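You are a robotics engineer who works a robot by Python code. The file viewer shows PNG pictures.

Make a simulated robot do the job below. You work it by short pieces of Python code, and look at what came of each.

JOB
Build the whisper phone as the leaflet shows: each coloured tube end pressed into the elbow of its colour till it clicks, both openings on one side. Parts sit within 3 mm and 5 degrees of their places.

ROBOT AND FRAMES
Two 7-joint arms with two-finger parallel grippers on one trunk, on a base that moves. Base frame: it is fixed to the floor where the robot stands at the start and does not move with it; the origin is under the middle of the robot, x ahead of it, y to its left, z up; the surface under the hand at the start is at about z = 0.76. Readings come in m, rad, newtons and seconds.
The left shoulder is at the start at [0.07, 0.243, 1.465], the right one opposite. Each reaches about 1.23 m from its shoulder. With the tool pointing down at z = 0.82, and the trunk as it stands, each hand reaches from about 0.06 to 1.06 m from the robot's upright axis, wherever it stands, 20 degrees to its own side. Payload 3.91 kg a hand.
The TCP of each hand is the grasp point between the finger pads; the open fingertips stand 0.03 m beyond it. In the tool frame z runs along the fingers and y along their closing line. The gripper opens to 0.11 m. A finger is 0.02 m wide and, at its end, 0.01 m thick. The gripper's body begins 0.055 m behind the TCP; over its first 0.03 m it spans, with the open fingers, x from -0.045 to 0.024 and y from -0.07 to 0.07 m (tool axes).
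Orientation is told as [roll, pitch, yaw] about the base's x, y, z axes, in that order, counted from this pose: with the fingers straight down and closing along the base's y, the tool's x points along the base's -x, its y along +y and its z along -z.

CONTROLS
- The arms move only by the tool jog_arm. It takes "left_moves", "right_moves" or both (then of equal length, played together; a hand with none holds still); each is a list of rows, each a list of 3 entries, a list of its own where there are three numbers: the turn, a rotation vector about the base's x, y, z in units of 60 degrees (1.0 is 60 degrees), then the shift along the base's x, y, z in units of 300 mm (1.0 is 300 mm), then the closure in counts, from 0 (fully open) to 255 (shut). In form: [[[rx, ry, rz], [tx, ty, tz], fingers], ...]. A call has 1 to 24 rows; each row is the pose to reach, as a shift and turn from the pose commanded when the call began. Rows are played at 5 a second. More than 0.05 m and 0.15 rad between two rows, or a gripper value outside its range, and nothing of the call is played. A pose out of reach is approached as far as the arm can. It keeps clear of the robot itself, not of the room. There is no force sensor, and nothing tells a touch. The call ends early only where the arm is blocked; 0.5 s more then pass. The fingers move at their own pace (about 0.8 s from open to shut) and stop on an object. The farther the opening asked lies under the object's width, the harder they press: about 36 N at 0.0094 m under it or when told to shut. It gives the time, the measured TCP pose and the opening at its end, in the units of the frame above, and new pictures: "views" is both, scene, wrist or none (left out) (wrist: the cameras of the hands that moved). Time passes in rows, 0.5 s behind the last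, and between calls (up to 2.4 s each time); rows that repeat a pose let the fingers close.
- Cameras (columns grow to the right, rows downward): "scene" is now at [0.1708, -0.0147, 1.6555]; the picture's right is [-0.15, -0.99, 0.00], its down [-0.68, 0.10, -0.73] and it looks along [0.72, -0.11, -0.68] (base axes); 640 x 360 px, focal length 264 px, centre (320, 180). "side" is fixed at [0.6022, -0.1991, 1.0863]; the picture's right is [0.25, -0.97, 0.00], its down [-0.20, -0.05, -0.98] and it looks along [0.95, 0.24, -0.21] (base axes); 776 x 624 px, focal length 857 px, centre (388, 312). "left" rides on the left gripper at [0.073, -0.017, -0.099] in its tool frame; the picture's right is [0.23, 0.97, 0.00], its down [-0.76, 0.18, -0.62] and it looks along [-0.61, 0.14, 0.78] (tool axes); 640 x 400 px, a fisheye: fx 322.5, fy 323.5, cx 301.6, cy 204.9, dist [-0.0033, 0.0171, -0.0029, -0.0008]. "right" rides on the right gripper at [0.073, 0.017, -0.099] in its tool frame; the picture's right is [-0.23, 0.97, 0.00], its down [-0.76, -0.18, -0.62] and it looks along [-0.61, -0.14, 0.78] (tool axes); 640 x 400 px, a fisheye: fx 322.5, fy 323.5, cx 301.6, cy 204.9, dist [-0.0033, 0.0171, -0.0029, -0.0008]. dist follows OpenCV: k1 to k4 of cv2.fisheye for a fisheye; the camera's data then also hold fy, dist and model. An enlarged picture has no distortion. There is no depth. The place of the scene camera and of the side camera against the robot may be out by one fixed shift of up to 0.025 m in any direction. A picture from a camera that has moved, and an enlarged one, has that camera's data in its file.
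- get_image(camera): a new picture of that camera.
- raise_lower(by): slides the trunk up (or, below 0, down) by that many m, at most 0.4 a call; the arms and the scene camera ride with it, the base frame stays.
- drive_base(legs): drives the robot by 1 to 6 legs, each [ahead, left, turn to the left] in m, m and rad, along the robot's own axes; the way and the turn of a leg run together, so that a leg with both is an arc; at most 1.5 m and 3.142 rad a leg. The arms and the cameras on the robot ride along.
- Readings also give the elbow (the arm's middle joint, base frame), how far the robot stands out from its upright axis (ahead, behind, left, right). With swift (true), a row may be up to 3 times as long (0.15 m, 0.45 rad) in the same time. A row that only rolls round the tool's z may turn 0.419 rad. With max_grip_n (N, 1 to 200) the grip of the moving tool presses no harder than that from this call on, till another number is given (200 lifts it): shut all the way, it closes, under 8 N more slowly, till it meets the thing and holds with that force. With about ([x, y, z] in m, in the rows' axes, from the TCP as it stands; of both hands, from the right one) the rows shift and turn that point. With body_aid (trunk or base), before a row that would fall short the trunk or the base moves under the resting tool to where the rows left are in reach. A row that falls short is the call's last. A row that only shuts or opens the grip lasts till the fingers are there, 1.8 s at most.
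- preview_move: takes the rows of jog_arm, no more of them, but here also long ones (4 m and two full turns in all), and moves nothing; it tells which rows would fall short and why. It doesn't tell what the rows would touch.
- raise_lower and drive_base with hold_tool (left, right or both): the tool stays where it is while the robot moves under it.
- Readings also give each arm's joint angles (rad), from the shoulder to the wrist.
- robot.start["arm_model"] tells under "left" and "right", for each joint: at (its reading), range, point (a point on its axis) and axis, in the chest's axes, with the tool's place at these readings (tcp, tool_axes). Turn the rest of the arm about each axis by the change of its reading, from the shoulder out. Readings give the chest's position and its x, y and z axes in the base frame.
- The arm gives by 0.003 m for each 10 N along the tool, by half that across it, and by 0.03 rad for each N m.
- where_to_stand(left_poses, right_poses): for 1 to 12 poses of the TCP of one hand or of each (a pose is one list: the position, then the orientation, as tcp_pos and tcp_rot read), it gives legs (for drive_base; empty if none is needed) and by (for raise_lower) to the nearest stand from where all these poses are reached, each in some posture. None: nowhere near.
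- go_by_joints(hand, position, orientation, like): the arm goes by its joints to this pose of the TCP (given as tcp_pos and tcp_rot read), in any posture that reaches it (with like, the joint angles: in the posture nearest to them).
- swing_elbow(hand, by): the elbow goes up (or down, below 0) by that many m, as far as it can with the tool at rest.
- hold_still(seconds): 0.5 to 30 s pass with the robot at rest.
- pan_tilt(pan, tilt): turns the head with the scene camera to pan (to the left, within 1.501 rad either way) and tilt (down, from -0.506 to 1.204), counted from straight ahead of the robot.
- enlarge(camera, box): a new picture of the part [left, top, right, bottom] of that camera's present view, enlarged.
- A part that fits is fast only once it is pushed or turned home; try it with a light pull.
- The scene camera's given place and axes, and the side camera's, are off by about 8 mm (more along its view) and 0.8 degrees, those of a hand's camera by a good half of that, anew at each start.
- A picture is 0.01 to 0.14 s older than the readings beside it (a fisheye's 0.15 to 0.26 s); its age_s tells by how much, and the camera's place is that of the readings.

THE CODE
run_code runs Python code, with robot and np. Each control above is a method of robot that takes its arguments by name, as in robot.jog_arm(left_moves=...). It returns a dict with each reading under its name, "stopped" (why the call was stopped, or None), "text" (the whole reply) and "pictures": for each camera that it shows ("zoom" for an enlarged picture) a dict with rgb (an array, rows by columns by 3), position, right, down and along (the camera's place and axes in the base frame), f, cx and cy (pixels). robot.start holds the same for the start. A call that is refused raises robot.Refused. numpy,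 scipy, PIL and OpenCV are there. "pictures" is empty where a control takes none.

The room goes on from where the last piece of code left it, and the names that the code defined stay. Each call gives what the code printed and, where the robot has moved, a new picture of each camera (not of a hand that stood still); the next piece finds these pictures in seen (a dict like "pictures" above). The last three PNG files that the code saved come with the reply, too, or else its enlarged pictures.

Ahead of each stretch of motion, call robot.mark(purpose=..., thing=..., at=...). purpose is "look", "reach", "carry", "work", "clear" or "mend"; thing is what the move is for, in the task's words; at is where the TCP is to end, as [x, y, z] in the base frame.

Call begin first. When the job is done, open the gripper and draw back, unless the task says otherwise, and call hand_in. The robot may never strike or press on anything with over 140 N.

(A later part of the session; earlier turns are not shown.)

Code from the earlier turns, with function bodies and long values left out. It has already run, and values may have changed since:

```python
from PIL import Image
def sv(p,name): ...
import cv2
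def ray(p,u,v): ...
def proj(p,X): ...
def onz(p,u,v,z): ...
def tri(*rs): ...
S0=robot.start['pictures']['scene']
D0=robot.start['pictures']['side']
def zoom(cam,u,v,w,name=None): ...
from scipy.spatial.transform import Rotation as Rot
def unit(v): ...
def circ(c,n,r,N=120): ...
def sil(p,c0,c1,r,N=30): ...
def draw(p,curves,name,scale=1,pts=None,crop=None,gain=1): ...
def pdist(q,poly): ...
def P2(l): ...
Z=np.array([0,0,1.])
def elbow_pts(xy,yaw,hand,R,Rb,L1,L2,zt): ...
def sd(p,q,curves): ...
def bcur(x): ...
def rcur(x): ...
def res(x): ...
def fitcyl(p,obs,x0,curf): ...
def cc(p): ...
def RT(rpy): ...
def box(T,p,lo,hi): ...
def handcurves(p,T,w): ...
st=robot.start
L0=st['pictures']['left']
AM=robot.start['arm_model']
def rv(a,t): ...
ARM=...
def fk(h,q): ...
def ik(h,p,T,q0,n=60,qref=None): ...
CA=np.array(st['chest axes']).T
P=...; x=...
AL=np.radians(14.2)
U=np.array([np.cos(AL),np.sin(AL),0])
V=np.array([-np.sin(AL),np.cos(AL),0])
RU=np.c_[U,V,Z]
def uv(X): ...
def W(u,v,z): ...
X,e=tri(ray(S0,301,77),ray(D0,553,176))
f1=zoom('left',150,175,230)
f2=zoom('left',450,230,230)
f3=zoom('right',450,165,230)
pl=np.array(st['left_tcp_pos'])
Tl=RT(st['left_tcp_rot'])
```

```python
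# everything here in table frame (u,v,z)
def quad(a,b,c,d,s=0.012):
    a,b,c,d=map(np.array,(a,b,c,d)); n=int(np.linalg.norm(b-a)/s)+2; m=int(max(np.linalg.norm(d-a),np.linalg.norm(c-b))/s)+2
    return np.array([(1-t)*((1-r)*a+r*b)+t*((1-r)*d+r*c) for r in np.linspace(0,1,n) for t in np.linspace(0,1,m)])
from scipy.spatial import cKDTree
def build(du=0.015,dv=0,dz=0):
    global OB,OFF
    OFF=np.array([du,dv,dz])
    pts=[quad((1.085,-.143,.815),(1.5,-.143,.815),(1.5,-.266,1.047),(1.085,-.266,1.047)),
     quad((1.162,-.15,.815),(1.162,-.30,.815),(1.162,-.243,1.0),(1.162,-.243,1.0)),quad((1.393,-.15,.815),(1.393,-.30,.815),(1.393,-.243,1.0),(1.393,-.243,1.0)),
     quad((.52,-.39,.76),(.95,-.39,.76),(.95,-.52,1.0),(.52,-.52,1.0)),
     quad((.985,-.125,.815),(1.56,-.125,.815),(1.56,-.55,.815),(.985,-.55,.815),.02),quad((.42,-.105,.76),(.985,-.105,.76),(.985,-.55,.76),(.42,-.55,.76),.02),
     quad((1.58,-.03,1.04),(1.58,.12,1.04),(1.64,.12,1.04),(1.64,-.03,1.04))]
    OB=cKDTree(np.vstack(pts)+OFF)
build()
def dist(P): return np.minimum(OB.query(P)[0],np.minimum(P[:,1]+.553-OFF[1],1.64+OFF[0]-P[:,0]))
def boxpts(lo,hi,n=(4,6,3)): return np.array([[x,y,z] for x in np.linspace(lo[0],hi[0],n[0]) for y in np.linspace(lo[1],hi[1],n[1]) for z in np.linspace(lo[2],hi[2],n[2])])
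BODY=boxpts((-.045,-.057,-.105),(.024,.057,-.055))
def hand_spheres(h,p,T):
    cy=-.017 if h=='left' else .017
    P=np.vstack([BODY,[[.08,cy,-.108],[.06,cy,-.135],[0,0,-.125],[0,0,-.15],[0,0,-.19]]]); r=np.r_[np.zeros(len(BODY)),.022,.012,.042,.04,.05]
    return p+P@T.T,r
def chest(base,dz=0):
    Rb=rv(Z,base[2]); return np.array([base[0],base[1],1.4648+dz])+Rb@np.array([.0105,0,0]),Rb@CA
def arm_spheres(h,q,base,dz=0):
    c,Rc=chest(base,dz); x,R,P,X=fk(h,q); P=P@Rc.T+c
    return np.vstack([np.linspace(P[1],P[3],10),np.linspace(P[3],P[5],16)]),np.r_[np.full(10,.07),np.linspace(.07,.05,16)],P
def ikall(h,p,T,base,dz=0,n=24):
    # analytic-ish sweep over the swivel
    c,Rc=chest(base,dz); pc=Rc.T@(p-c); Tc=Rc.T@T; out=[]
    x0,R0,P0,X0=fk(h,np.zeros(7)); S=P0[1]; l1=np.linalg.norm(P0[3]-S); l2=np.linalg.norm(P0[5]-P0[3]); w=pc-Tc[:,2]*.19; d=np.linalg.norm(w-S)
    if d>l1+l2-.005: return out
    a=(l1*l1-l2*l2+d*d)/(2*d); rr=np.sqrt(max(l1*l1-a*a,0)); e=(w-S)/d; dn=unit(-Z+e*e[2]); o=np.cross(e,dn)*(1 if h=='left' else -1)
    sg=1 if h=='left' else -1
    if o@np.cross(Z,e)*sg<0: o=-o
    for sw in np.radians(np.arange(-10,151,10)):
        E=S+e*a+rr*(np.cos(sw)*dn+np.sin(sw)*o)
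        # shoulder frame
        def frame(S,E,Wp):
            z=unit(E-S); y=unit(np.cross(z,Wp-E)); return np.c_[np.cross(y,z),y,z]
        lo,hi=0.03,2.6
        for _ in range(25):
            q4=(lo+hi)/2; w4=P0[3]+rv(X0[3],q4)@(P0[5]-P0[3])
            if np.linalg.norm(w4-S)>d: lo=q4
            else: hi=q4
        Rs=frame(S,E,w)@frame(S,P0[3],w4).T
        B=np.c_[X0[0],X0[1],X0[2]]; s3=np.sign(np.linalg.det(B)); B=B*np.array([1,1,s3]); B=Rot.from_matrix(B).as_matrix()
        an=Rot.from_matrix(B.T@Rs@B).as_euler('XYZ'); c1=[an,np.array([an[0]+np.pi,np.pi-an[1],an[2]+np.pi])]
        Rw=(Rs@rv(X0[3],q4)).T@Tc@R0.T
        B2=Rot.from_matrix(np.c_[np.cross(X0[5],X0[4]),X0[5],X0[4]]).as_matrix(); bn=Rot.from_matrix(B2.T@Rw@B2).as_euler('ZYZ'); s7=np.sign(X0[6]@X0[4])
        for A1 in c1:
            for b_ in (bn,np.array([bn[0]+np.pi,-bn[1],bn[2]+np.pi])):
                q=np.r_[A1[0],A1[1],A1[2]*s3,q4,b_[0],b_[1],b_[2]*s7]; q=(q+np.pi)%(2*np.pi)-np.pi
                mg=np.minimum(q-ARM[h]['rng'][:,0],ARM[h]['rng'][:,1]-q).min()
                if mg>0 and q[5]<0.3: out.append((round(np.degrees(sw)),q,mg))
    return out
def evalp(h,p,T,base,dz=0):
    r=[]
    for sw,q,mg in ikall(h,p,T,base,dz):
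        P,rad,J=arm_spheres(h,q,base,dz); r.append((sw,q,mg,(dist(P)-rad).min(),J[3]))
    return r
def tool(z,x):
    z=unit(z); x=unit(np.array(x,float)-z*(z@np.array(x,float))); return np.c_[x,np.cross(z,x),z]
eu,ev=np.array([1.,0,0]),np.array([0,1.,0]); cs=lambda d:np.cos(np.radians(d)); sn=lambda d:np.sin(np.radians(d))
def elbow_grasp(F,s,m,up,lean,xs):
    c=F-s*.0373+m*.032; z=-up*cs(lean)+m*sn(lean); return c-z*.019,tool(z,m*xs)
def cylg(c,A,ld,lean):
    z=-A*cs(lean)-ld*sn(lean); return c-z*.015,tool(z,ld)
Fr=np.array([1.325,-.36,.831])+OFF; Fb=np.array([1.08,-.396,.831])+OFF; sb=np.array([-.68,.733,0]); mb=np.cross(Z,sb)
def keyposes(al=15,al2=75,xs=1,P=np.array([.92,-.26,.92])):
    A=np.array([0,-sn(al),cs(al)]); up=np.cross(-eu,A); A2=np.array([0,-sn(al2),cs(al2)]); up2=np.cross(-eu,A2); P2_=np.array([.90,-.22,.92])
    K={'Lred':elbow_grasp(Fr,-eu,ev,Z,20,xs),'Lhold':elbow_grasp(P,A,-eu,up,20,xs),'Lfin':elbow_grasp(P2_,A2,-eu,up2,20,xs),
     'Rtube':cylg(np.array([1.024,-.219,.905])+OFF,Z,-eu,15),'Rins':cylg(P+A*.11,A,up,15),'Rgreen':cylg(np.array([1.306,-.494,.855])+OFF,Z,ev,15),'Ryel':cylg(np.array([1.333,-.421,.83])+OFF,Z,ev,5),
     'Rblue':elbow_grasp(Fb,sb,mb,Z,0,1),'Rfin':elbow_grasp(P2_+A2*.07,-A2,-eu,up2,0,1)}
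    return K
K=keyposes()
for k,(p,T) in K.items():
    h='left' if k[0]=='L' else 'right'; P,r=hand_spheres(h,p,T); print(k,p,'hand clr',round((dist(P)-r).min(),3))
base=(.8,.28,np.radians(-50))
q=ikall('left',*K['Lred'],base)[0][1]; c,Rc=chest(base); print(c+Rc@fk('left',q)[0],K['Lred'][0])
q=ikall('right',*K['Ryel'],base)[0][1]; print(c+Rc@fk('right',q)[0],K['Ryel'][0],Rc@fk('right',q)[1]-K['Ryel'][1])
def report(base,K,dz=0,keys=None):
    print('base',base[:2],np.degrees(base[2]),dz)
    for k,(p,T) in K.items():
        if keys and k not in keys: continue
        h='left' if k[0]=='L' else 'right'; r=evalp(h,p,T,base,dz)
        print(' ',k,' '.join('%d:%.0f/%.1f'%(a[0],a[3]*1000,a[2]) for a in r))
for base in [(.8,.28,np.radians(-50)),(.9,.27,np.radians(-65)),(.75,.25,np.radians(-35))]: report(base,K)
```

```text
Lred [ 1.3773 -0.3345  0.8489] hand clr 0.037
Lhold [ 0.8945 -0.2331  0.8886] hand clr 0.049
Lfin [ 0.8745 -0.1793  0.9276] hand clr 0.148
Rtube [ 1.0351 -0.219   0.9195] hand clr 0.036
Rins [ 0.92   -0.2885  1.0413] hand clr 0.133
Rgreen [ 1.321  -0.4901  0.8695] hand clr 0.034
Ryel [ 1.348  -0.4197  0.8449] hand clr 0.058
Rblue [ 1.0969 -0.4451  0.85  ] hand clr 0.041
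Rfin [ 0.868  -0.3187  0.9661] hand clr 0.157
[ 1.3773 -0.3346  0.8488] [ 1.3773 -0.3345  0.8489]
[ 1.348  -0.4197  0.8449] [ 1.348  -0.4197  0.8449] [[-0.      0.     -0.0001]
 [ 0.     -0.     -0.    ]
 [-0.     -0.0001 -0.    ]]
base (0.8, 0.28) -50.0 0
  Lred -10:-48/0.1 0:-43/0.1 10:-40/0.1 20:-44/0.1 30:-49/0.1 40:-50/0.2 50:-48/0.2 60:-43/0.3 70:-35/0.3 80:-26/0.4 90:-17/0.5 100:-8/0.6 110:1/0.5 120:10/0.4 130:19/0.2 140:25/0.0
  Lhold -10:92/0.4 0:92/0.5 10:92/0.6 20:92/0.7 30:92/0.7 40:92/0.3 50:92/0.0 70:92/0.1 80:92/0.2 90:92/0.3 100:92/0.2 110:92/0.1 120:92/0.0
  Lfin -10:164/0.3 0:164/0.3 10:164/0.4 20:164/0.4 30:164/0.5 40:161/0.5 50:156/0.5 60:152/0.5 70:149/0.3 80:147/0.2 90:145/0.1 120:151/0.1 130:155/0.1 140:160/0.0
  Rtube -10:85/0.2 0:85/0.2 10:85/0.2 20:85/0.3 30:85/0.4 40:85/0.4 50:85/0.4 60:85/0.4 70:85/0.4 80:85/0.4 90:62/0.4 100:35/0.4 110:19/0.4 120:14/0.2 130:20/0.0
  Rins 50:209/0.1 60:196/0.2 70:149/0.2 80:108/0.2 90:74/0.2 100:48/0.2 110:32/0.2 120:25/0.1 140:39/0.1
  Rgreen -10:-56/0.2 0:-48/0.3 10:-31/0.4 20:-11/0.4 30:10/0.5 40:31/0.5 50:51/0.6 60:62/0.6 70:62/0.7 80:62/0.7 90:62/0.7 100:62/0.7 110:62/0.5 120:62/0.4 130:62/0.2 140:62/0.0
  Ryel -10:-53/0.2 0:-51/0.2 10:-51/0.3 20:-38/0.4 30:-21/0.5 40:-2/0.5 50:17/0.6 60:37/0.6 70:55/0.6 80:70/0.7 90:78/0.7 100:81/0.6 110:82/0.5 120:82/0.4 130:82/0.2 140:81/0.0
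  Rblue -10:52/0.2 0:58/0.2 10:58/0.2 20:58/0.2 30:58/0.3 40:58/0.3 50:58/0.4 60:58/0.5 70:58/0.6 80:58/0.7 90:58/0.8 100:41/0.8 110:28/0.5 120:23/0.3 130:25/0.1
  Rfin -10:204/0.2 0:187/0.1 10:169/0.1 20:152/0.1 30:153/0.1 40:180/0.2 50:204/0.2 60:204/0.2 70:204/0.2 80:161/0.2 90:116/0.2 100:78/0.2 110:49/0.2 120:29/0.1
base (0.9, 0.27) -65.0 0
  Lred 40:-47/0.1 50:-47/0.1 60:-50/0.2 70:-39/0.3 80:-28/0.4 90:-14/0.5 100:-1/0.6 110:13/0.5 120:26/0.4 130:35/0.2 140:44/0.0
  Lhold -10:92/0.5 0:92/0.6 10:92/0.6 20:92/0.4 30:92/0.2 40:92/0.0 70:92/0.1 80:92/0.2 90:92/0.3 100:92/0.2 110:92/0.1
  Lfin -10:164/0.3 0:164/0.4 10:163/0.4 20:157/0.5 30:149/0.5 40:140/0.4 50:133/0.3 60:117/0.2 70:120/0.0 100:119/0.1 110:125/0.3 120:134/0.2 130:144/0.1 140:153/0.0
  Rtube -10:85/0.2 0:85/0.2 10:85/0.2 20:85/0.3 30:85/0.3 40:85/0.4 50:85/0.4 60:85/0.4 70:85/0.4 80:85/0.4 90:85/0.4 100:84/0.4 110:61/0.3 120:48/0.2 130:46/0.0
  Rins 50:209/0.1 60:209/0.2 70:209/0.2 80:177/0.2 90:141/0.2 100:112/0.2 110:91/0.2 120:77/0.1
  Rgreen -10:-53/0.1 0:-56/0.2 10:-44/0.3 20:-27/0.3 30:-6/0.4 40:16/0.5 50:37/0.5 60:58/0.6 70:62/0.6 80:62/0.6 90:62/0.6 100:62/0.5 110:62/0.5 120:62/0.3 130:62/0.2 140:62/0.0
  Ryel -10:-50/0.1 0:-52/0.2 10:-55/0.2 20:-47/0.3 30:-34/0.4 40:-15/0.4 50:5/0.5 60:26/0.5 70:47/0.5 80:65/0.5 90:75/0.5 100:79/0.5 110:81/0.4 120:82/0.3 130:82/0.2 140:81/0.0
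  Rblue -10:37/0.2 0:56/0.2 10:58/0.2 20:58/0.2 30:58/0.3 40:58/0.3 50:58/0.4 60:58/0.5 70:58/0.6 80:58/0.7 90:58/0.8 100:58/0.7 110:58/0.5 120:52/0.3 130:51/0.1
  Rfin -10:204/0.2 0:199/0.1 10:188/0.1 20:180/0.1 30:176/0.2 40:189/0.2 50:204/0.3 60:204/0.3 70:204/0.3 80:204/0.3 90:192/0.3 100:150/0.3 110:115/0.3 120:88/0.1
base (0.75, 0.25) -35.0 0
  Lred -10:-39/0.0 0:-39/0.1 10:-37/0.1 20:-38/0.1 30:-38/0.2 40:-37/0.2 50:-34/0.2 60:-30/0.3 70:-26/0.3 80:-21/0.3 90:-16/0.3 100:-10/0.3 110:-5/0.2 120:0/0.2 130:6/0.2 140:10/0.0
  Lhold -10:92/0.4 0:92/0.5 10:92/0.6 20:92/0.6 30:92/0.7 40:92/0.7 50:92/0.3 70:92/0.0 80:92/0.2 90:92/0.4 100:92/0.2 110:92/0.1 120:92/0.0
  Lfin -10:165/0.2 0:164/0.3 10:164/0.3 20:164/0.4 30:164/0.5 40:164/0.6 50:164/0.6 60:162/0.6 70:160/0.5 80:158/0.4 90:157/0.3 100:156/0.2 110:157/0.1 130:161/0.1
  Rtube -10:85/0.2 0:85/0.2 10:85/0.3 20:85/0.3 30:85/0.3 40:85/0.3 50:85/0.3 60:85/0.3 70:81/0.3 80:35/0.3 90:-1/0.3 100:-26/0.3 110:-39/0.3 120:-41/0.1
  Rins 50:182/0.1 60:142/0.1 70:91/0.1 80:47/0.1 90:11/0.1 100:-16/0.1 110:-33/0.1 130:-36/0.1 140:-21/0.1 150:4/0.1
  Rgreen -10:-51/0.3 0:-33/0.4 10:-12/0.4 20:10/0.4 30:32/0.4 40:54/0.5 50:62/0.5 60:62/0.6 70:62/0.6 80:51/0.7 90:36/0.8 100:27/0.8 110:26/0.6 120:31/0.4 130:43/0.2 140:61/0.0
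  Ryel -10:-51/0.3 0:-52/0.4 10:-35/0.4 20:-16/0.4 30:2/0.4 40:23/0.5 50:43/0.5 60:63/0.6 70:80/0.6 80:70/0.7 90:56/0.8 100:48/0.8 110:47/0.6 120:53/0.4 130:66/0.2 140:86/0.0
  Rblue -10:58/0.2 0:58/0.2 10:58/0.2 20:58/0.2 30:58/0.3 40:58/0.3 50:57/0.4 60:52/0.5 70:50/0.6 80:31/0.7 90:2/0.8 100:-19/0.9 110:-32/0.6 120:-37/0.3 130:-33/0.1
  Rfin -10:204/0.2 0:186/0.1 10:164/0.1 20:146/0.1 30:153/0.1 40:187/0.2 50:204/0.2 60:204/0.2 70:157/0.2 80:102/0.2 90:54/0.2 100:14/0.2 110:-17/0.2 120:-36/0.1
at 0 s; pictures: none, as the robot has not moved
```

```python
K2={'Lred20':elbow_grasp(Fr,-eu,ev,Z,20,1),'Lred30':elbow_grasp(Fr+ev*.003,-eu,ev,Z,30,1),'Rred':elbow_grasp(Fr,-eu,ev,Z,10,1),'Rred-':elbow_grasp(Fr,-eu,ev,Z,10,-1),
 'Lgreen':cylg(np.array([1.306,-.494,.862])+OFF,Z,ev,3),'Lyel':cylg(np.array([1.333,-.421,.83])+OFF,Z,ev,-12),'Lblue':elbow_grasp(Fb,sb,mb,Z,0,-1),'Ltube':K['Rtube'],'Rgreen':K['Rgreen'],'Ryel':K['Ryel']}
for base in [(.8,.22,np.radians(-50)),(.9,.22,np.radians(-70)),(1.0,.22,np.radians(-85)),(.85,.22,np.radians(-90)),(.7,.22,np.radians(-65))]: report(base,K2,dz=.02)
```

```text
base (0.8, 0.22) -50.0 0.02
  Lred20 -10:-51/0.1 0:-49/0.1 10:-44/0.1 20:-43/0.1 30:-46/0.1 40:-50/0.1 50:-50/0.2 60:-44/0.3 70:-35/0.3 80:-25/0.4 90:-14/0.5 100:-3/0.6 110:8/0.5 120:19/0.3 130:27/0.2 140:34/0.0
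  Lred30 -10:-53/0.0 40:-50/0.0 50:-55/0.1 60:-46/0.1 70:-36/0.2 80:-26/0.3 90:-14/0.4 100:-2/0.4 110:10/0.5 120:22/0.4 130:32/0.2 140:40/0.0
  Rred -10:-53/0.1 0:-54/0.2 10:-54/0.3 20:-53/0.3 30:-30/0.4 40:-6/0.5 50:17/0.5 60:37/0.6 70:46/0.6 80:48/0.6 90:49/0.6 100:49/0.6 110:49/0.5 120:49/0.3 130:49/0.2 140:48/0.0
  Rred- -10:-53/0.1 0:-54/0.2 10:-54/0.3 20:-53/0.3 30:-30/0.4 40:-6/0.5 50:17/0.5 60:37/0.6 70:46/0.6 80:48/0.6 90:49/0.6 100:49/0.6 110:49/0.5 120:49/0.3 130:49/0.2 140:48/0.0
  Lgreen -10:-33/0.1 0:-35/0.2 10:-32/0.3 20:-27/0.3 30:-21/0.4 40:-12/0.4 50:-4/0.5 60:7/0.5 70:19/0.5 80:20/0.6 90:20/0.6 100:20/0.5 110:20/0.5 120:20/0.4 130:20/0.2 140:20/0.0
  Lyel -10:-47/0.1 0:-44/0.2 10:-49/0.2 20:-52/0.3 30:-49/0.3 40:-42/0.3 50:-33/0.4 60:-23/0.4 70:-11/0.5 80:1/0.6 90:14/0.6 100:28/0.6 110:39/0.5 120:39/0.4 130:39/0.2 140:39/0.0
  Lblue -10:-17/0.1 0:-35/0.1 10:-46/0.2 20:-44/0.3 30:-44/0.4 40:-43/0.4 50:-39/0.4 60:-28/0.5 70:-13/0.5 80:4/0.5 90:22/0.4 100:39/0.4 110:55/0.4 120:58/0.3 130:58/0.1 140:58/0.0
  Ltube -10:85/0.1 0:85/0.0 10:85/0.0 20:85/0.0 30:82/0.0 40:79/0.1 50:76/0.1 60:73/0.2 70:71/0.3 80:70/0.3 90:71/0.2 100:73/0.2 110:77/0.1 120:80/0.0
  Rgreen -10:-54/0.2 0:-36/0.3 10:-14/0.4 20:8/0.4 30:31/0.5 40:53/0.5 50:62/0.5 60:62/0.6 70:62/0.7 80:62/0.7 90:47/0.7 100:38/0.7 110:36/0.5 120:41/0.3 130:52/0.2 140:62/0.0
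  Ryel -10:-53/0.1 0:-53/0.2 10:-39/0.3 20:-21/0.4 30:-1/0.5 40:20/0.5 50:41/0.5 60:61/0.6 70:78/0.6 80:82/0.6 90:68/0.6 100:61/0.6 110:60/0.5 120:65/0.3 130:77/0.2 140:85/0.0
base (0.9, 0.22) -70.0 0.02
  Lred20 40:-45/0.0 50:-46/0.1 60:-48/0.2 70:-38/0.3 80:-24/0.4 90:-10/0.5 100:3/0.7 110:7/0.5 120:19/0.3 130:41/0.2
  Lred30 60:-50/0.1 70:-41/0.2 80:-26/0.3 90:-9/0.4 100:8/0.5 110:26/0.6 120:39/0.4 130:55/0.2 140:67/0.0
  Rred -10:-52/0.0 0:-53/0.1 10:-53/0.2 20:-53/0.2 30:-51/0.3 40:-29/0.3 50:-4/0.3 60:19/0.4 70:36/0.4 80:44/0.4 90:47/0.3 100:47/0.3 110:47/0.3 120:47/0.2 130:47/0.1
  Rred- -10:-52/0.0 0:-53/0.1 10:-53/0.2 20:-53/0.2 30:-51/0.3 40:-29/0.3 50:-4/0.3 60:19/0.4 70:36/0.4 80:44/0.4 90:47/0.3 100:47/0.3 110:47/0.3 120:47/0.2 130:47/0.1
  Lgreen -10:-54/0.2 0:-57/0.3 10:-52/0.3 20:-47/0.3 30:-43/0.4 40:-37/0.4 50:-25/0.5 60:-9/0.6 70:10/0.7 80:20/0.8 90:20/0.9 100:20/0.7 110:20/0.5 120:20/0.3 130:20/0.2 140:20/0.0
  Lyel -10:-55/0.1 0:-48/0.1 10:-44/0.1 20:-47/0.1 30:-49/0.2 40:-52/0.2 50:-52/0.3 60:-37/0.4 70:-20/0.5 80:-1/0.6 90:19/0.7 100:39/0.7 110:39/0.5 120:39/0.4 130:39/0.2 140:39/0.0
  Lblue -10:-47/0.2 0:-56/0.2 10:-56/0.2 20:-52/0.3 30:-49/0.3 40:-50/0.4 50:-43/0.4 60:-33/0.5 70:-11/0.6 80:14/0.7 90:40/0.7 100:58/0.6 110:58/0.4 120:58/0.3 130:58/0.1
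  Ltube -10:85/0.0 50:58/0.1 60:53/0.1 70:51/0.1 80:51/0.0 120:73/0.0 130:79/0.1
  Rgreen -10:-48/0.1 0:-54/0.1 10:-37/0.2 20:-16/0.3 30:6/0.3 40:28/0.4 50:50/0.4 60:62/0.5 70:62/0.5 80:62/0.5 90:62/0.5 100:62/0.4 110:62/0.4 120:62/0.3 130:62/0.2 140:62/0.0
  Ryel -10:-49/0.0 0:-54/0.1 10:-55/0.2 20:-43/0.2 30:-24/0.3 40:-3/0.4 50:18/0.4 60:39/0.4 70:59/0.4 80:73/0.4 90:80/0.4 100:83/0.4 110:84/0.3 120:84/0.3 130:84/0.1 140:83/0.0
base (1.0, 0.22) -85.0 0.02
  Lred20 40:-43/0.0 50:-41/0.1 60:-41/0.2 70:-49/0.3 80:-73/0.4 90:-87/0.6 100:-90/0.7 110:-83/0.6 120:-65/0.3 130:-36/0.1
  Lred30 60:-44/0.1 70:-41/0.2 80:-58/0.3 90:-71/0.5 100:-73/0.6 110:-66/0.6 120:-48/0.4 130:-20/0.2
  Rred 0:-50/0.1 10:-49/0.1 20:-50/0.2 30:-53/0.2 40:-47/0.3 50:-25/0.3 60:1/0.3 70:23/0.3 80:36/0.3 90:43/0.2 100:45/0.2 110:46/0.2 120:46/0.1 130:46/0.0
  Rred- 0:-50/0.1 10:-49/0.1 20:-50/0.2 30:-53/0.2 40:-47/0.3 50:-25/0.3 60:1/0.3 70:23/0.3 80:36/0.3 90:43/0.2 100:45/0.2 110:46/0.2 120:46/0.1 130:46/0.0
  Lgreen -10:-54/0.2 0:-53/0.2 10:-56/0.2 20:-55/0.3 30:-54/0.3 40:-52/0.4 50:-35/0.4 60:-13/0.5 70:-16/0.6 80:-35/0.7 90:-44/0.8 100:-42/0.8 110:-30/0.5 120:-8/0.3 130:20/0.1
  Lyel -10:-52/0.0 0:-53/0.0 10:-50/0.0 20:-46/0.1 30:-44/0.1 40:-44/0.2 50:-44/0.3 60:-40/0.3 70:-21/0.5 80:-41/0.6 90:-52/0.7 100:-52/0.8 110:-42/0.6 120:-23/0.3 130:7/0.1
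  Lblue -10:-51/0.2 0:-49/0.2 10:-45/0.2 20:-51/0.2 30:-52/0.3 40:-52/0.3 50:-52/0.4 60:-31/0.5 70:-3/0.6 80:31/0.7 90:58/0.8 100:58/0.6 110:58/0.4 120:58/0.3 130:58/0.1
  Ltube 50:36/0.0 90:44/0.0 100:54/0.1 110:63/0.2 120:71/0.2 130:79/0.1
  Rgreen -10:-52/0.0 0:-51/0.1 10:-55/0.2 20:-41/0.2 30:-21/0.3 40:2/0.3 50:25/0.3 60:48/0.4 70:62/0.4 80:62/0.4 90:62/0.3 100:62/0.3 110:62/0.3 120:62/0.2 130:62/0.1 140:62/0.0
  Ryel 0:-48/0.1 10:-54/0.1 20:-59/0.2 30:-48/0.2 40:-27/0.3 50:-5/0.3 60:18/0.3 70:40/0.3 80:60/0.3 90:72/0.3 100:78/0.3 110:81/0.2 120:81/0.1 130:82/0.1
base (0.85, 0.22) -90.0 0.02
  Lred20 40:-44/0.0 50:-47/0.1 60:-49/0.2 70:-41/0.3 80:-27/0.4 90:-11/0.5 100:4/0.7 110:16/0.8 120:23/0.5 130:41/0.2
  Lred30 60:-50/0.0 70:-45/0.2 80:-28/0.3 90:-11/0.4 100:8/0.5 110:28/0.6 120:40/0.5 130:57/0.2 140:73/0.0
  Rred 
  Rred- 
  Lgreen -10:-55/0.2 0:-48/0.2 10:-54/0.2 20:-51/0.3 30:-48/0.3 40:-42/0.4 50:-31/0.5 60:-15/0.5 70:6/0.6 80:20/0.7 90:20/0.9 100:20/1.0 110:20/0.7 120:20/0.4 130:20/0.2
  Lyel -10:-52/0.1 0:-51/0.0 10:-53/0.0 20:-48/0.1 30:-48/0.1 40:-51/0.2 50:-55/0.2 60:-42/0.3 70:-24/0.4 80:-4/0.5 90:18/0.7 100:39/0.8 110:39/0.8 120:39/0.5 130:39/0.2
  Lblue -10:-27/0.2 0:-51/0.2 10:-51/0.2 20:-53/0.2 30:-51/0.3 40:-48/0.3 50:-46/0.4 60:-39/0.5 70:-15/0.6 80:13/0.7 90:42/0.8 100:58/0.8 110:58/0.5 120:58/0.3 130:58/0.1
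  Ltube -10:85/0.1 40:65/0.0 50:59/0.1 60:53/0.1 70:49/0.1 110:63/0.0 120:70/0.1
  Rgreen 
  Ryel 
base (0.7, 0.22) -65.0 0.02
  Lred20 -10:-45/0.1 0:-50/0.1 10:-53/0.1 20:-46/0.1 30:-42/0.1 40:-46/0.1 50:-49/0.2 60:-45/0.3 70:-36/0.3 80:-26/0.4 90:-14/0.5 100:-3/0.6 110:8/0.6 120:20/0.4 130:28/0.2 140:36/0.1
  Lred30 -10:-46/0.0 40:-47/0.0 50:-51/0.1 60:-47/0.1 70:-38/0.2 80:-26/0.3 90:-14/0.4 100:-1/0.4 110:12/0.5 120:24/0.5 130:35/0.3 140:44/0.1
  Rred 
  Rred- 
  Lgreen -10:-42/0.3 0:-42/0.4 10:-43/0.4 20:-38/0.4 30:-30/0.5 40:-19/0.5 50:-9/0.6 60:3/0.6 70:16/0.7 80:20/0.8 90:20/0.9 100:20/0.8 110:20/0.6 120:20/0.4 130:20/0.2 140:20/0.1
  Lyel -10:-54/0.2 0:-53/0.2 10:-48/0.2 20:-47/0.2 30:-51/0.3 40:-46/0.3 50:-37/0.4 60:-26/0.4 70:-14/0.5 80:-0/0.6 90:14/0.7 100:29/0.7 110:39/0.6 120:39/0.4 130:39/0.2 140:39/0.1
  Lblue -10:5/0.2 0:-13/0.3 10:-33/0.3 20:-48/0.3 30:-45/0.3 40:-44/0.4 50:-41/0.5 60:-32/0.5 70:-17/0.6 80:1/0.7 90:22/0.8 100:40/0.7 110:57/0.5 120:58/0.3 130:58/0.2 140:58/0.0
  Ltube -10:85/0.1 0:85/0.1 10:85/0.0 20:85/0.0 30:85/0.0 40:83/0.1 50:80/0.1 60:78/0.2 70:76/0.3 80:75/0.4 90:74/0.3 100:76/0.2 110:78/0.1 120:80/0.0
  Rgreen 
  Ryel
at 0 s; pictures: none, as the robot has not moved
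```

```python
def holdpose(F,A,M): # left hand: fingers along M, camera on the socket side
    return F-A*.013-M*.018,tool(M,A)
def keyposes(mang=220,PH=(.87,-.27,1.0),P=(.92,-.28,.92),PF=(.86,-.24,.95),tilt=20):
    M=np.array([cs(mang),sn(mang),0]); Ah=np.cross(Z,M); PH=np.array(PH);P=np.array(P);PF=np.array(PF)
    A2=Ah*cs(tilt)+Z*sn(tilt); up2=np.cross(M,A2)
    return {'Rred':elbow_grasp(Fr,-eu,ev,Z,15,1),'Rho':elbow_grasp(PH,Ah,M,Z,15,1),'Lho':holdpose(PH,Ah,M),'Lhold':holdpose(P,Z,M),
     'Rtube':cylg(np.array([1.024,-.219,.905])+OFF,Z,-eu,15),'Rins':cylg(P+Z*.10,Z,-eu,15),'Rgreen':cylg(np.array([1.306,-.494,.855])+OFF,Z,ev,12),'Rins2':cylg(P+Z*.14,Z,ev,12),'Ryel':cylg(np.array([1.333,-.421,.83])+OFF,Z,ev,0),
     'Rblue':elbow_grasp(Fb,sb,mb,Z,0,1),'Lfin':holdpose(PF,A2,M),'Rfin':elbow_grasp(PF+A2*.07,-A2,M,up2,0,1)}
K=keyposes()
for k,(p,T) in K.items():
    h='left' if k[0]=='L' else 'right'; P,r=hand_spheres(h,p,T); print(k,p,'hand clr',round((dist(P)-r).min(),3))
for base in [(.8,.28,np.radians(-50)),(.85,.30,np.radians(-58)),(.82,.32,np.radians(-45))]: report(base,K)
base=(.82,.29,np.radians(-52))
for k,(p,T) in K.items():
    h='left' if k[0]=='L' else 'right'
    for a_ in evalp(h,p,T,base):
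        if a_[0] in((70,) if h=='right' else (20,50)): print(k,a_[0],a_[1].round(2),a_[4].round(2))
print('legs',[uv(onz(L0,*q,0)) for q in[(195,64),(198,84),(221,209),(530,142),(499,215),(621,153)]], uv(onz(S0,317,358,0)))
```

```text
Rred [ 1.3773 -0.3329  0.8494] hand clr 0.012
Rho [ 0.8253 -0.2588  1.0184] hand clr 0.193
Lho [ 0.8754 -0.2485  1.    ] hand clr 0.069
Lhold [ 0.9338 -0.2684  0.907 ] hand clr -0.005
Rtube [ 1.0351 -0.219   0.9195] hand clr 0.036
Rins [ 0.9161 -0.28    1.0345] hand clr 0.163
Rgreen [ 1.321  -0.4909  0.8697] hand clr 0.03
Rins2 [ 0.92   -0.2769  1.0747] hand clr 0.147
Ryel [ 1.348 -0.421  0.845] hand clr 0.069
Rblue [ 1.0969 -0.4451  0.85  ] hand clr 0.041
Lfin [ 0.8659 -0.2191  0.9456] hand clr 0.077
Rfin [ 0.8961 -0.3328  1.0046] hand clr 0.163
base (0.8, 0.28) -50.0 0
  Rred -10:-52/0.1 0:-53/0.2 10:-52/0.3 20:-55/0.3 30:-43/0.4 40:-22/0.4 50:0/0.5 60:22/0.6 70:41/0.6 80:52/0.6 90:58/0.6 100:61/0.6 110:61/0.5 120:61/0.4 130:61/0.2 140:60/0.0
  Rho 60:236/0.0 70:199/0.1 80:149/0.1 90:105/0.1 100:70/0.1 110:44/0.1 120:28/0.0
  Lho -10:78/0.1 0:78/0.2 10:78/0.2 20:78/0.2 30:78/0.2 40:78/0.1 50:78/0.7 60:79/0.7 70:78/0.7 70:78/0.7 80:78/0.7 90:78/0.5 100:78/0.4 110:78/0.3 120:78/0.1 130:78/0.0
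  Lhold -10:-5/0.3 0:-5/0.4 10:-5/0.5 20:-5/0.6 30:-5/0.7 40:-5/0.7 50:-5/0.4 70:-5/0.0 80:-5/0.4 90:-5/0.6 100:-5/0.4 110:-5/0.3 120:-5/0.1
  Rtube -10:85/0.2 0:85/0.2 10:85/0.2 20:85/0.3 30:85/0.4 40:85/0.4 50:85/0.4 60:85/0.4 70:85/0.4 80:85/0.4 90:62/0.4 100:35/0.4 110:19/0.4 120:14/0.2 130:20/0.0
  Rins 20:133/0.0 30:148/0.1 40:187/0.2 50:223/0.2 60:223/0.2 70:192/0.2 80:147/0.2 90:107/0.2 100:75/0.2 110:52/0.2 120:37/0.0 140:35/0.1 150:48/0.0
  Rgreen -10:-54/0.2 0:-47/0.3 10:-27/0.4 20:-5/0.4 30:17/0.5 40:37/0.5 50:52/0.6 60:52/0.6 70:52/0.7 80:52/0.7 90:52/0.7 100:52/0.7 110:52/0.5 120:52/0.4 130:52/0.2 140:52/0.0
  Rins2 60:184/0.1 70:137/0.1 80:96/0.1 90:63/0.1 100:40/0.1 110:27/0.1 120:24/0.1 130:31/0.0 140:49/0.0
  Ryel -10:-52/0.2 0:-54/0.3 10:-53/0.3 20:-35/0.4 30:-14/0.4 40:7/0.5 50:28/0.5 60:46/0.6 70:64/0.6 80:80/0.6 90:82/0.6 100:82/0.6 110:82/0.5 120:82/0.4 130:82/0.2 140:82/0.0
  Rblue -10:52/0.2 0:58/0.2 10:58/0.2 20:58/0.2 30:58/0.3 40:58/0.3 50:58/0.4 60:58/0.5 70:58/0.6 80:58/0.7 90:58/0.8 100:41/0.8 110:28/0.5 120:23/0.3 130:25/0.1
  Lfin -10:84/0.1 0:84/0.1 10:84/0.0 20:84/0.0 30:84/0.1 40:84/0.7 40:84/0.2 50:84/0.7 50:84/0.3 60:84/0.7 60:84/0.0 70:84/0.7 70:84/0.7 80:84/0.6 90:84/0.5 100:84/0.3 110:83/0.2 120:83/0.1
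  Rfin -10:200/0.2 0:179/0.2 10:159/0.2 20:145/0.2 30:151/0.2 40:183/0.2 50:220/0.2 60:220/0.2 70:213/0.2 80:165/0.2 90:122/0.2 100:86/0.2 110:57/0.2 120:38/0.1 150:36/0.0
base (0.85, 0.3) -58.00000000000001 0
  Rred -10:-48/0.1 0:-51/0.2 10:-52/0.2 20:-52/0.3 30:-47/0.4 40:-33/0.4 50:-12/0.5 60:9/0.5 70:29/0.5 80:43/0.5 90:51/0.5 100:55/0.5 110:57/0.4 120:58/0.3 130:58/0.2 140:57/0.0
  Rho 60:236/0.0 70:236/0.1 80:214/0.2 90:171/0.2 100:134/0.2 110:105/0.2 120:85/0.1
  Lho -10:78/0.1 0:78/0.2 10:78/0.2 20:78/0.3 30:78/0.3 40:78/0.7 40:78/0.3 50:78/0.7 50:78/0.1 60:78/0.7 60:78/0.7 70:78/0.6 70:78/0.7 80:78/0.7 90:77/0.5 100:76/0.4 110:76/0.3 120:76/0.1 130:77/0.0
  Lhold -10:-5/0.3 0:-5/0.4 10:-5/0.5 20:-5/0.6 30:-5/0.7 40:-5/0.6 50:-5/0.8 50:-5/0.2 60:-5/0.3 70:-5/0.4 80:-5/0.7 90:-5/0.6 100:-5/0.4 110:-5/0.3 120:-5/0.1
  Rtube -10:85/0.2 0:85/0.2 10:85/0.2 20:85/0.3 30:85/0.3 40:85/0.4 50:85/0.4 60:85/0.4 70:85/0.4 80:85/0.4 90:85/0.4 100:84/0.4 110:64/0.4 120:54/0.2 130:55/0.0
  Rins 20:149/0.0 30:157/0.1 40:188/0.2 50:223/0.2 60:223/0.2 70:223/0.2 80:207/0.2 90:168/0.2 100:136/0.2 110:111/0.2 120:93/0.1 140:83/0.0
  Rgreen -10:-50/0.1 0:-48/0.2 10:-40/0.3 20:-20/0.4 30:1/0.4 40:22/0.5 50:41/0.5 60:52/0.6 70:52/0.6 80:52/0.6 90:52/0.6 100:52/0.6 110:52/0.5 120:52/0.4 130:52/0.2 140:52/0.0
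  Rins2 50:231/0.0 60:231/0.1 70:196/0.2 80:156/0.2 90:124/0.2 100:99/0.2 110:83/0.2 120:76/0.1 130:78/0.0
  Ryel -10:-53/0.1 0:-49/0.2 10:-55/0.3 20:-49/0.3 30:-30/0.4 40:-9/0.5 50:12/0.5 60:31/0.5 70:49/0.6 80:67/0.6 90:79/0.6 100:82/0.5 110:82/0.5 120:82/0.4 130:82/0.2 140:82/0.0
  Rblue -10:42/0.2 0:58/0.2 10:58/0.2 20:58/0.2 30:58/0.3 40:58/0.3 50:58/0.4 60:58/0.5 70:58/0.6 80:58/0.7 90:58/0.8 100:58/0.7 110:58/0.5 120:58/0.3 130:58/0.2
  Lfin -10:84/0.1 0:84/0.0 10:84/0.0 20:84/0.0 30:84/0.7 30:84/0.1 40:84/0.7 40:84/0.3 50:84/0.7 60:84/0.6 60:84/0.7 70:84/0.7 80:83/0.6 90:81/0.5 100:80/0.3 110:80/0.2 120:80/0.1
  Rfin -10:205/0.1 0:188/0.2 10:173/0.2 20:161/0.2 30:163/0.3 40:186/0.3 50:220/0.3 60:220/0.3 70:220/0.3 80:220/0.3 90:182/0.3 100:146/0.3 110:116/0.3 120:94/0.1 150:78/0.0
base (0.82, 0.32) -45.0 0
  Rred -10:-50/0.2 0:-50/0.2 10:-53/0.3 20:-55/0.3 30:-56/0.3 40:-33/0.4 50:-9/0.5 60:14/0.6 70:35/0.6 80:49/0.7 90:57/0.7 100:60/0.7 110:61/0.6 120:61/0.4 130:61/0.2 140:60/0.0
  Rho 60:236/0.0 70:236/0.1 80:215/0.1 90:170/0.1 100:131/0.1 110:100/0.1 130:64/0.0 140:60/0.1 150:67/0.1
  Lho -10:78/0.1 0:78/0.1 10:78/0.2 20:78/0.2 30:78/0.2 40:78/0.1 50:78/0.6 60:79/0.6 70:78/0.6 70:78/0.6 80:78/0.6 90:78/0.5 100:78/0.4 110:78/0.3 120:78/0.2 130:78/0.0
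  Lhold -10:-5/0.2 0:-5/0.3 10:-5/0.4 20:-5/0.5 30:-5/0.5 40:-5/0.6 50:-5/0.3 70:-5/0.0 80:-5/0.4 90:-5/0.5 100:-5/0.4 110:-5/0.2 120:-5/0.1
  Rtube -10:85/0.2 0:85/0.2 10:85/0.2 20:85/0.3 30:85/0.3 40:85/0.4 50:85/0.4 60:85/0.4 70:85/0.4 80:85/0.4 90:85/0.4 100:74/0.4 110:52/0.4 120:41/0.2
  Rins 20:151/0.0 30:158/0.1 40:188/0.2 50:223/0.2 60:223/0.2 70:223/0.2 80:207/0.2 90:167/0.2 100:133/0.2 110:106/0.2 130:74/0.1 140:71/0.2 150:77/0.2
  Rgreen -10:-54/0.3 0:-51/0.4 10:-41/0.5 20:-19/0.5 30:4/0.5 40:25/0.5 50:46/0.6 60:52/0.6 70:52/0.7 80:52/0.8 90:52/0.8 100:52/0.8 110:52/0.6 120:52/0.4 130:52/0.2 140:52/0.0
  Rins2 50:231/0.0 60:231/0.1 70:194/0.1 80:153/0.1 90:119/0.1 100:92/0.1 110:74/0.1 120:65/0.0 130:66/0.1 140:77/0.1 150:96/0.0
  Ryel -10:-54/0.3 0:-54/0.3 10:-54/0.4 20:-47/0.4 30:-27/0.4 40:-5/0.5 50:17/0.5 60:37/0.6 70:57/0.7 80:75/0.8 90:82/0.8 100:82/0.8 110:82/0.6 120:82/0.4 130:82/0.2 140:82/0.0
  Rblue -10:41/0.2 0:58/0.2 10:58/0.2 20:58/0.2 30:58/0.3 40:58/0.3 50:58/0.4 60:58/0.5 70:58/0.6 80:58/0.7 90:58/0.8 100:58/0.8 110:55/0.6 120:47/0.4 130:47/0.2
  Lfin -10:84/0.1 0:84/0.1 10:84/0.0 20:84/0.1 30:84/0.1 40:84/0.2 50:84/0.6 50:84/0.3 60:84/0.6 70:84/0.6 70:84/0.6 80:84/0.6 90:84/0.5 100:84/0.3 110:84/0.2 120:84/0.1
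  Rfin -10:206/0.1 0:190/0.2 10:176/0.2 20:165/0.2 30:166/0.2 40:188/0.2 50:220/0.2 60:220/0.2 70:220/0.2 80:220/0.2 90:182/0.2 100:144/0.2 110:112/0.2 130:71/0.0 140:63/0.1 150:65/0.1
Rred 70 [ 0.99  0.18 -1.38  0.99  1.31 -1.35  1.42] [ 0.9  -0.31  1.17]
Rho 70 [ 0.17  1.03 -0.69  2.39  0.72 -1.89 -0.61] [ 0.36 -0.26  1.18]
Lho 20 [ 0.17  0.2  -0.97  1.84  1.51 -0.56 -2.77] [1.18 0.34 0.94]
Lho 50 [ 0.55  0.35 -1.41  1.84 -1.06  0.14  0.09] [1.34 0.26 1.02]
Lhold 20 [ 0.15  0.18 -0.87  1.62  1.79 -0.67  1.59] [1.17 0.34 0.94]
Lhold 50 [ 0.49  0.35 -1.34  1.62  2.55 -0.34  1.13] [1.33 0.28 1.01]
Rtube 70 [ 0.54  0.85 -1.17  2.13  0.74 -1.28  0.26] [ 0.5  -0.32  1.15]
Rins 70 [ 0.21  1.04 -0.61  2.32  0.94 -1.42  0.03] [ 0.37 -0.27  1.18]
Rgreen 70 [ 0.98  0.29 -1.31  1.05  0.83 -1.33  1.45] [ 0.85 -0.34  1.18]
Rins2 70 [ 0.5   1.   -0.88  2.38  0.81 -1.78  1.77] [ 0.43 -0.32  1.2 ]
Ryel 70 [ 0.98  0.23 -1.34  1.    1.04 -1.33  1.43] [ 0.88 -0.32  1.17]
Rblue 70 [ 0.73  0.67 -1.13  1.53  0.94 -1.41 -0.89] [ 0.62 -0.35  1.14]
Lfin 20 [ 0.12  0.23 -1.    1.79  1.65 -0.52  2.97] [1.18 0.37 0.94]
Lfin 50 [ 0.51  0.36 -1.47  1.79 -0.48  0.14 -0.9 ] [1.33 0.28 1.01]
Lfin 50 [ 0.51  0.36 -1.47  1.79  2.66 -0.14  2.25] [1.33 0.28 1.01]
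Rfin 70 [ 0.12  1.02 -0.57  2.29  0.63 -1.41 -0.71] [ 0.36 -0.24  1.17]
legs [array([ 1.0108, -0.1647,  0.    ]), array([ 1.0825, -0.1647,  0.    ]), array([ 1.6266, -0.1672,  0.    ]), array([1.2918, 1.1522, 0.    ]), array([1.694 , 1.1342, 0.    ]), array([1.2977, 1.8694, 0.    ])] [ 0.518  -0.1921  0.    ]
at 0 s; pictures: none, as the robot has not moved
```

```python
zn=zoom('scene',312,243,150); zl=robot.enlarge(camera='left',box=[0,230,110,400])['pictures']['zoom']; zra=robot.enlarge(camera='right',box=[120,10,360,170])['pictures']['zoom']
def up2(p,name,g=1,s=2): Image.fromarray(cv2.resize(np.clip(p['rgb']*float(g),0,255).astype(np.uint8),None,fx=s,fy=s,interpolation=cv2.INTER_CUBIC)).save(name)
up2(zn,'a.png');up2(zl,'b.png');up2(zra,'c.png')
print({k:v for k,v in zl.items() if k!='rgb'})
```

```text
{'position': array([0.7141, 0.3789, 1.0404]), 'right': array([-0.2256,  0.9742,  0.0006]), 'down': array([0.7628, 0.1763, 0.622 ]), 'along': array([ 0.6059,  0.1407, -0.783 ]), 'f': 660.1, 'cx': 1084.4, 'cy': -58.6, 'age_s': 0.228}
at 0 s; pictures: a.png, b.png, c.png
```

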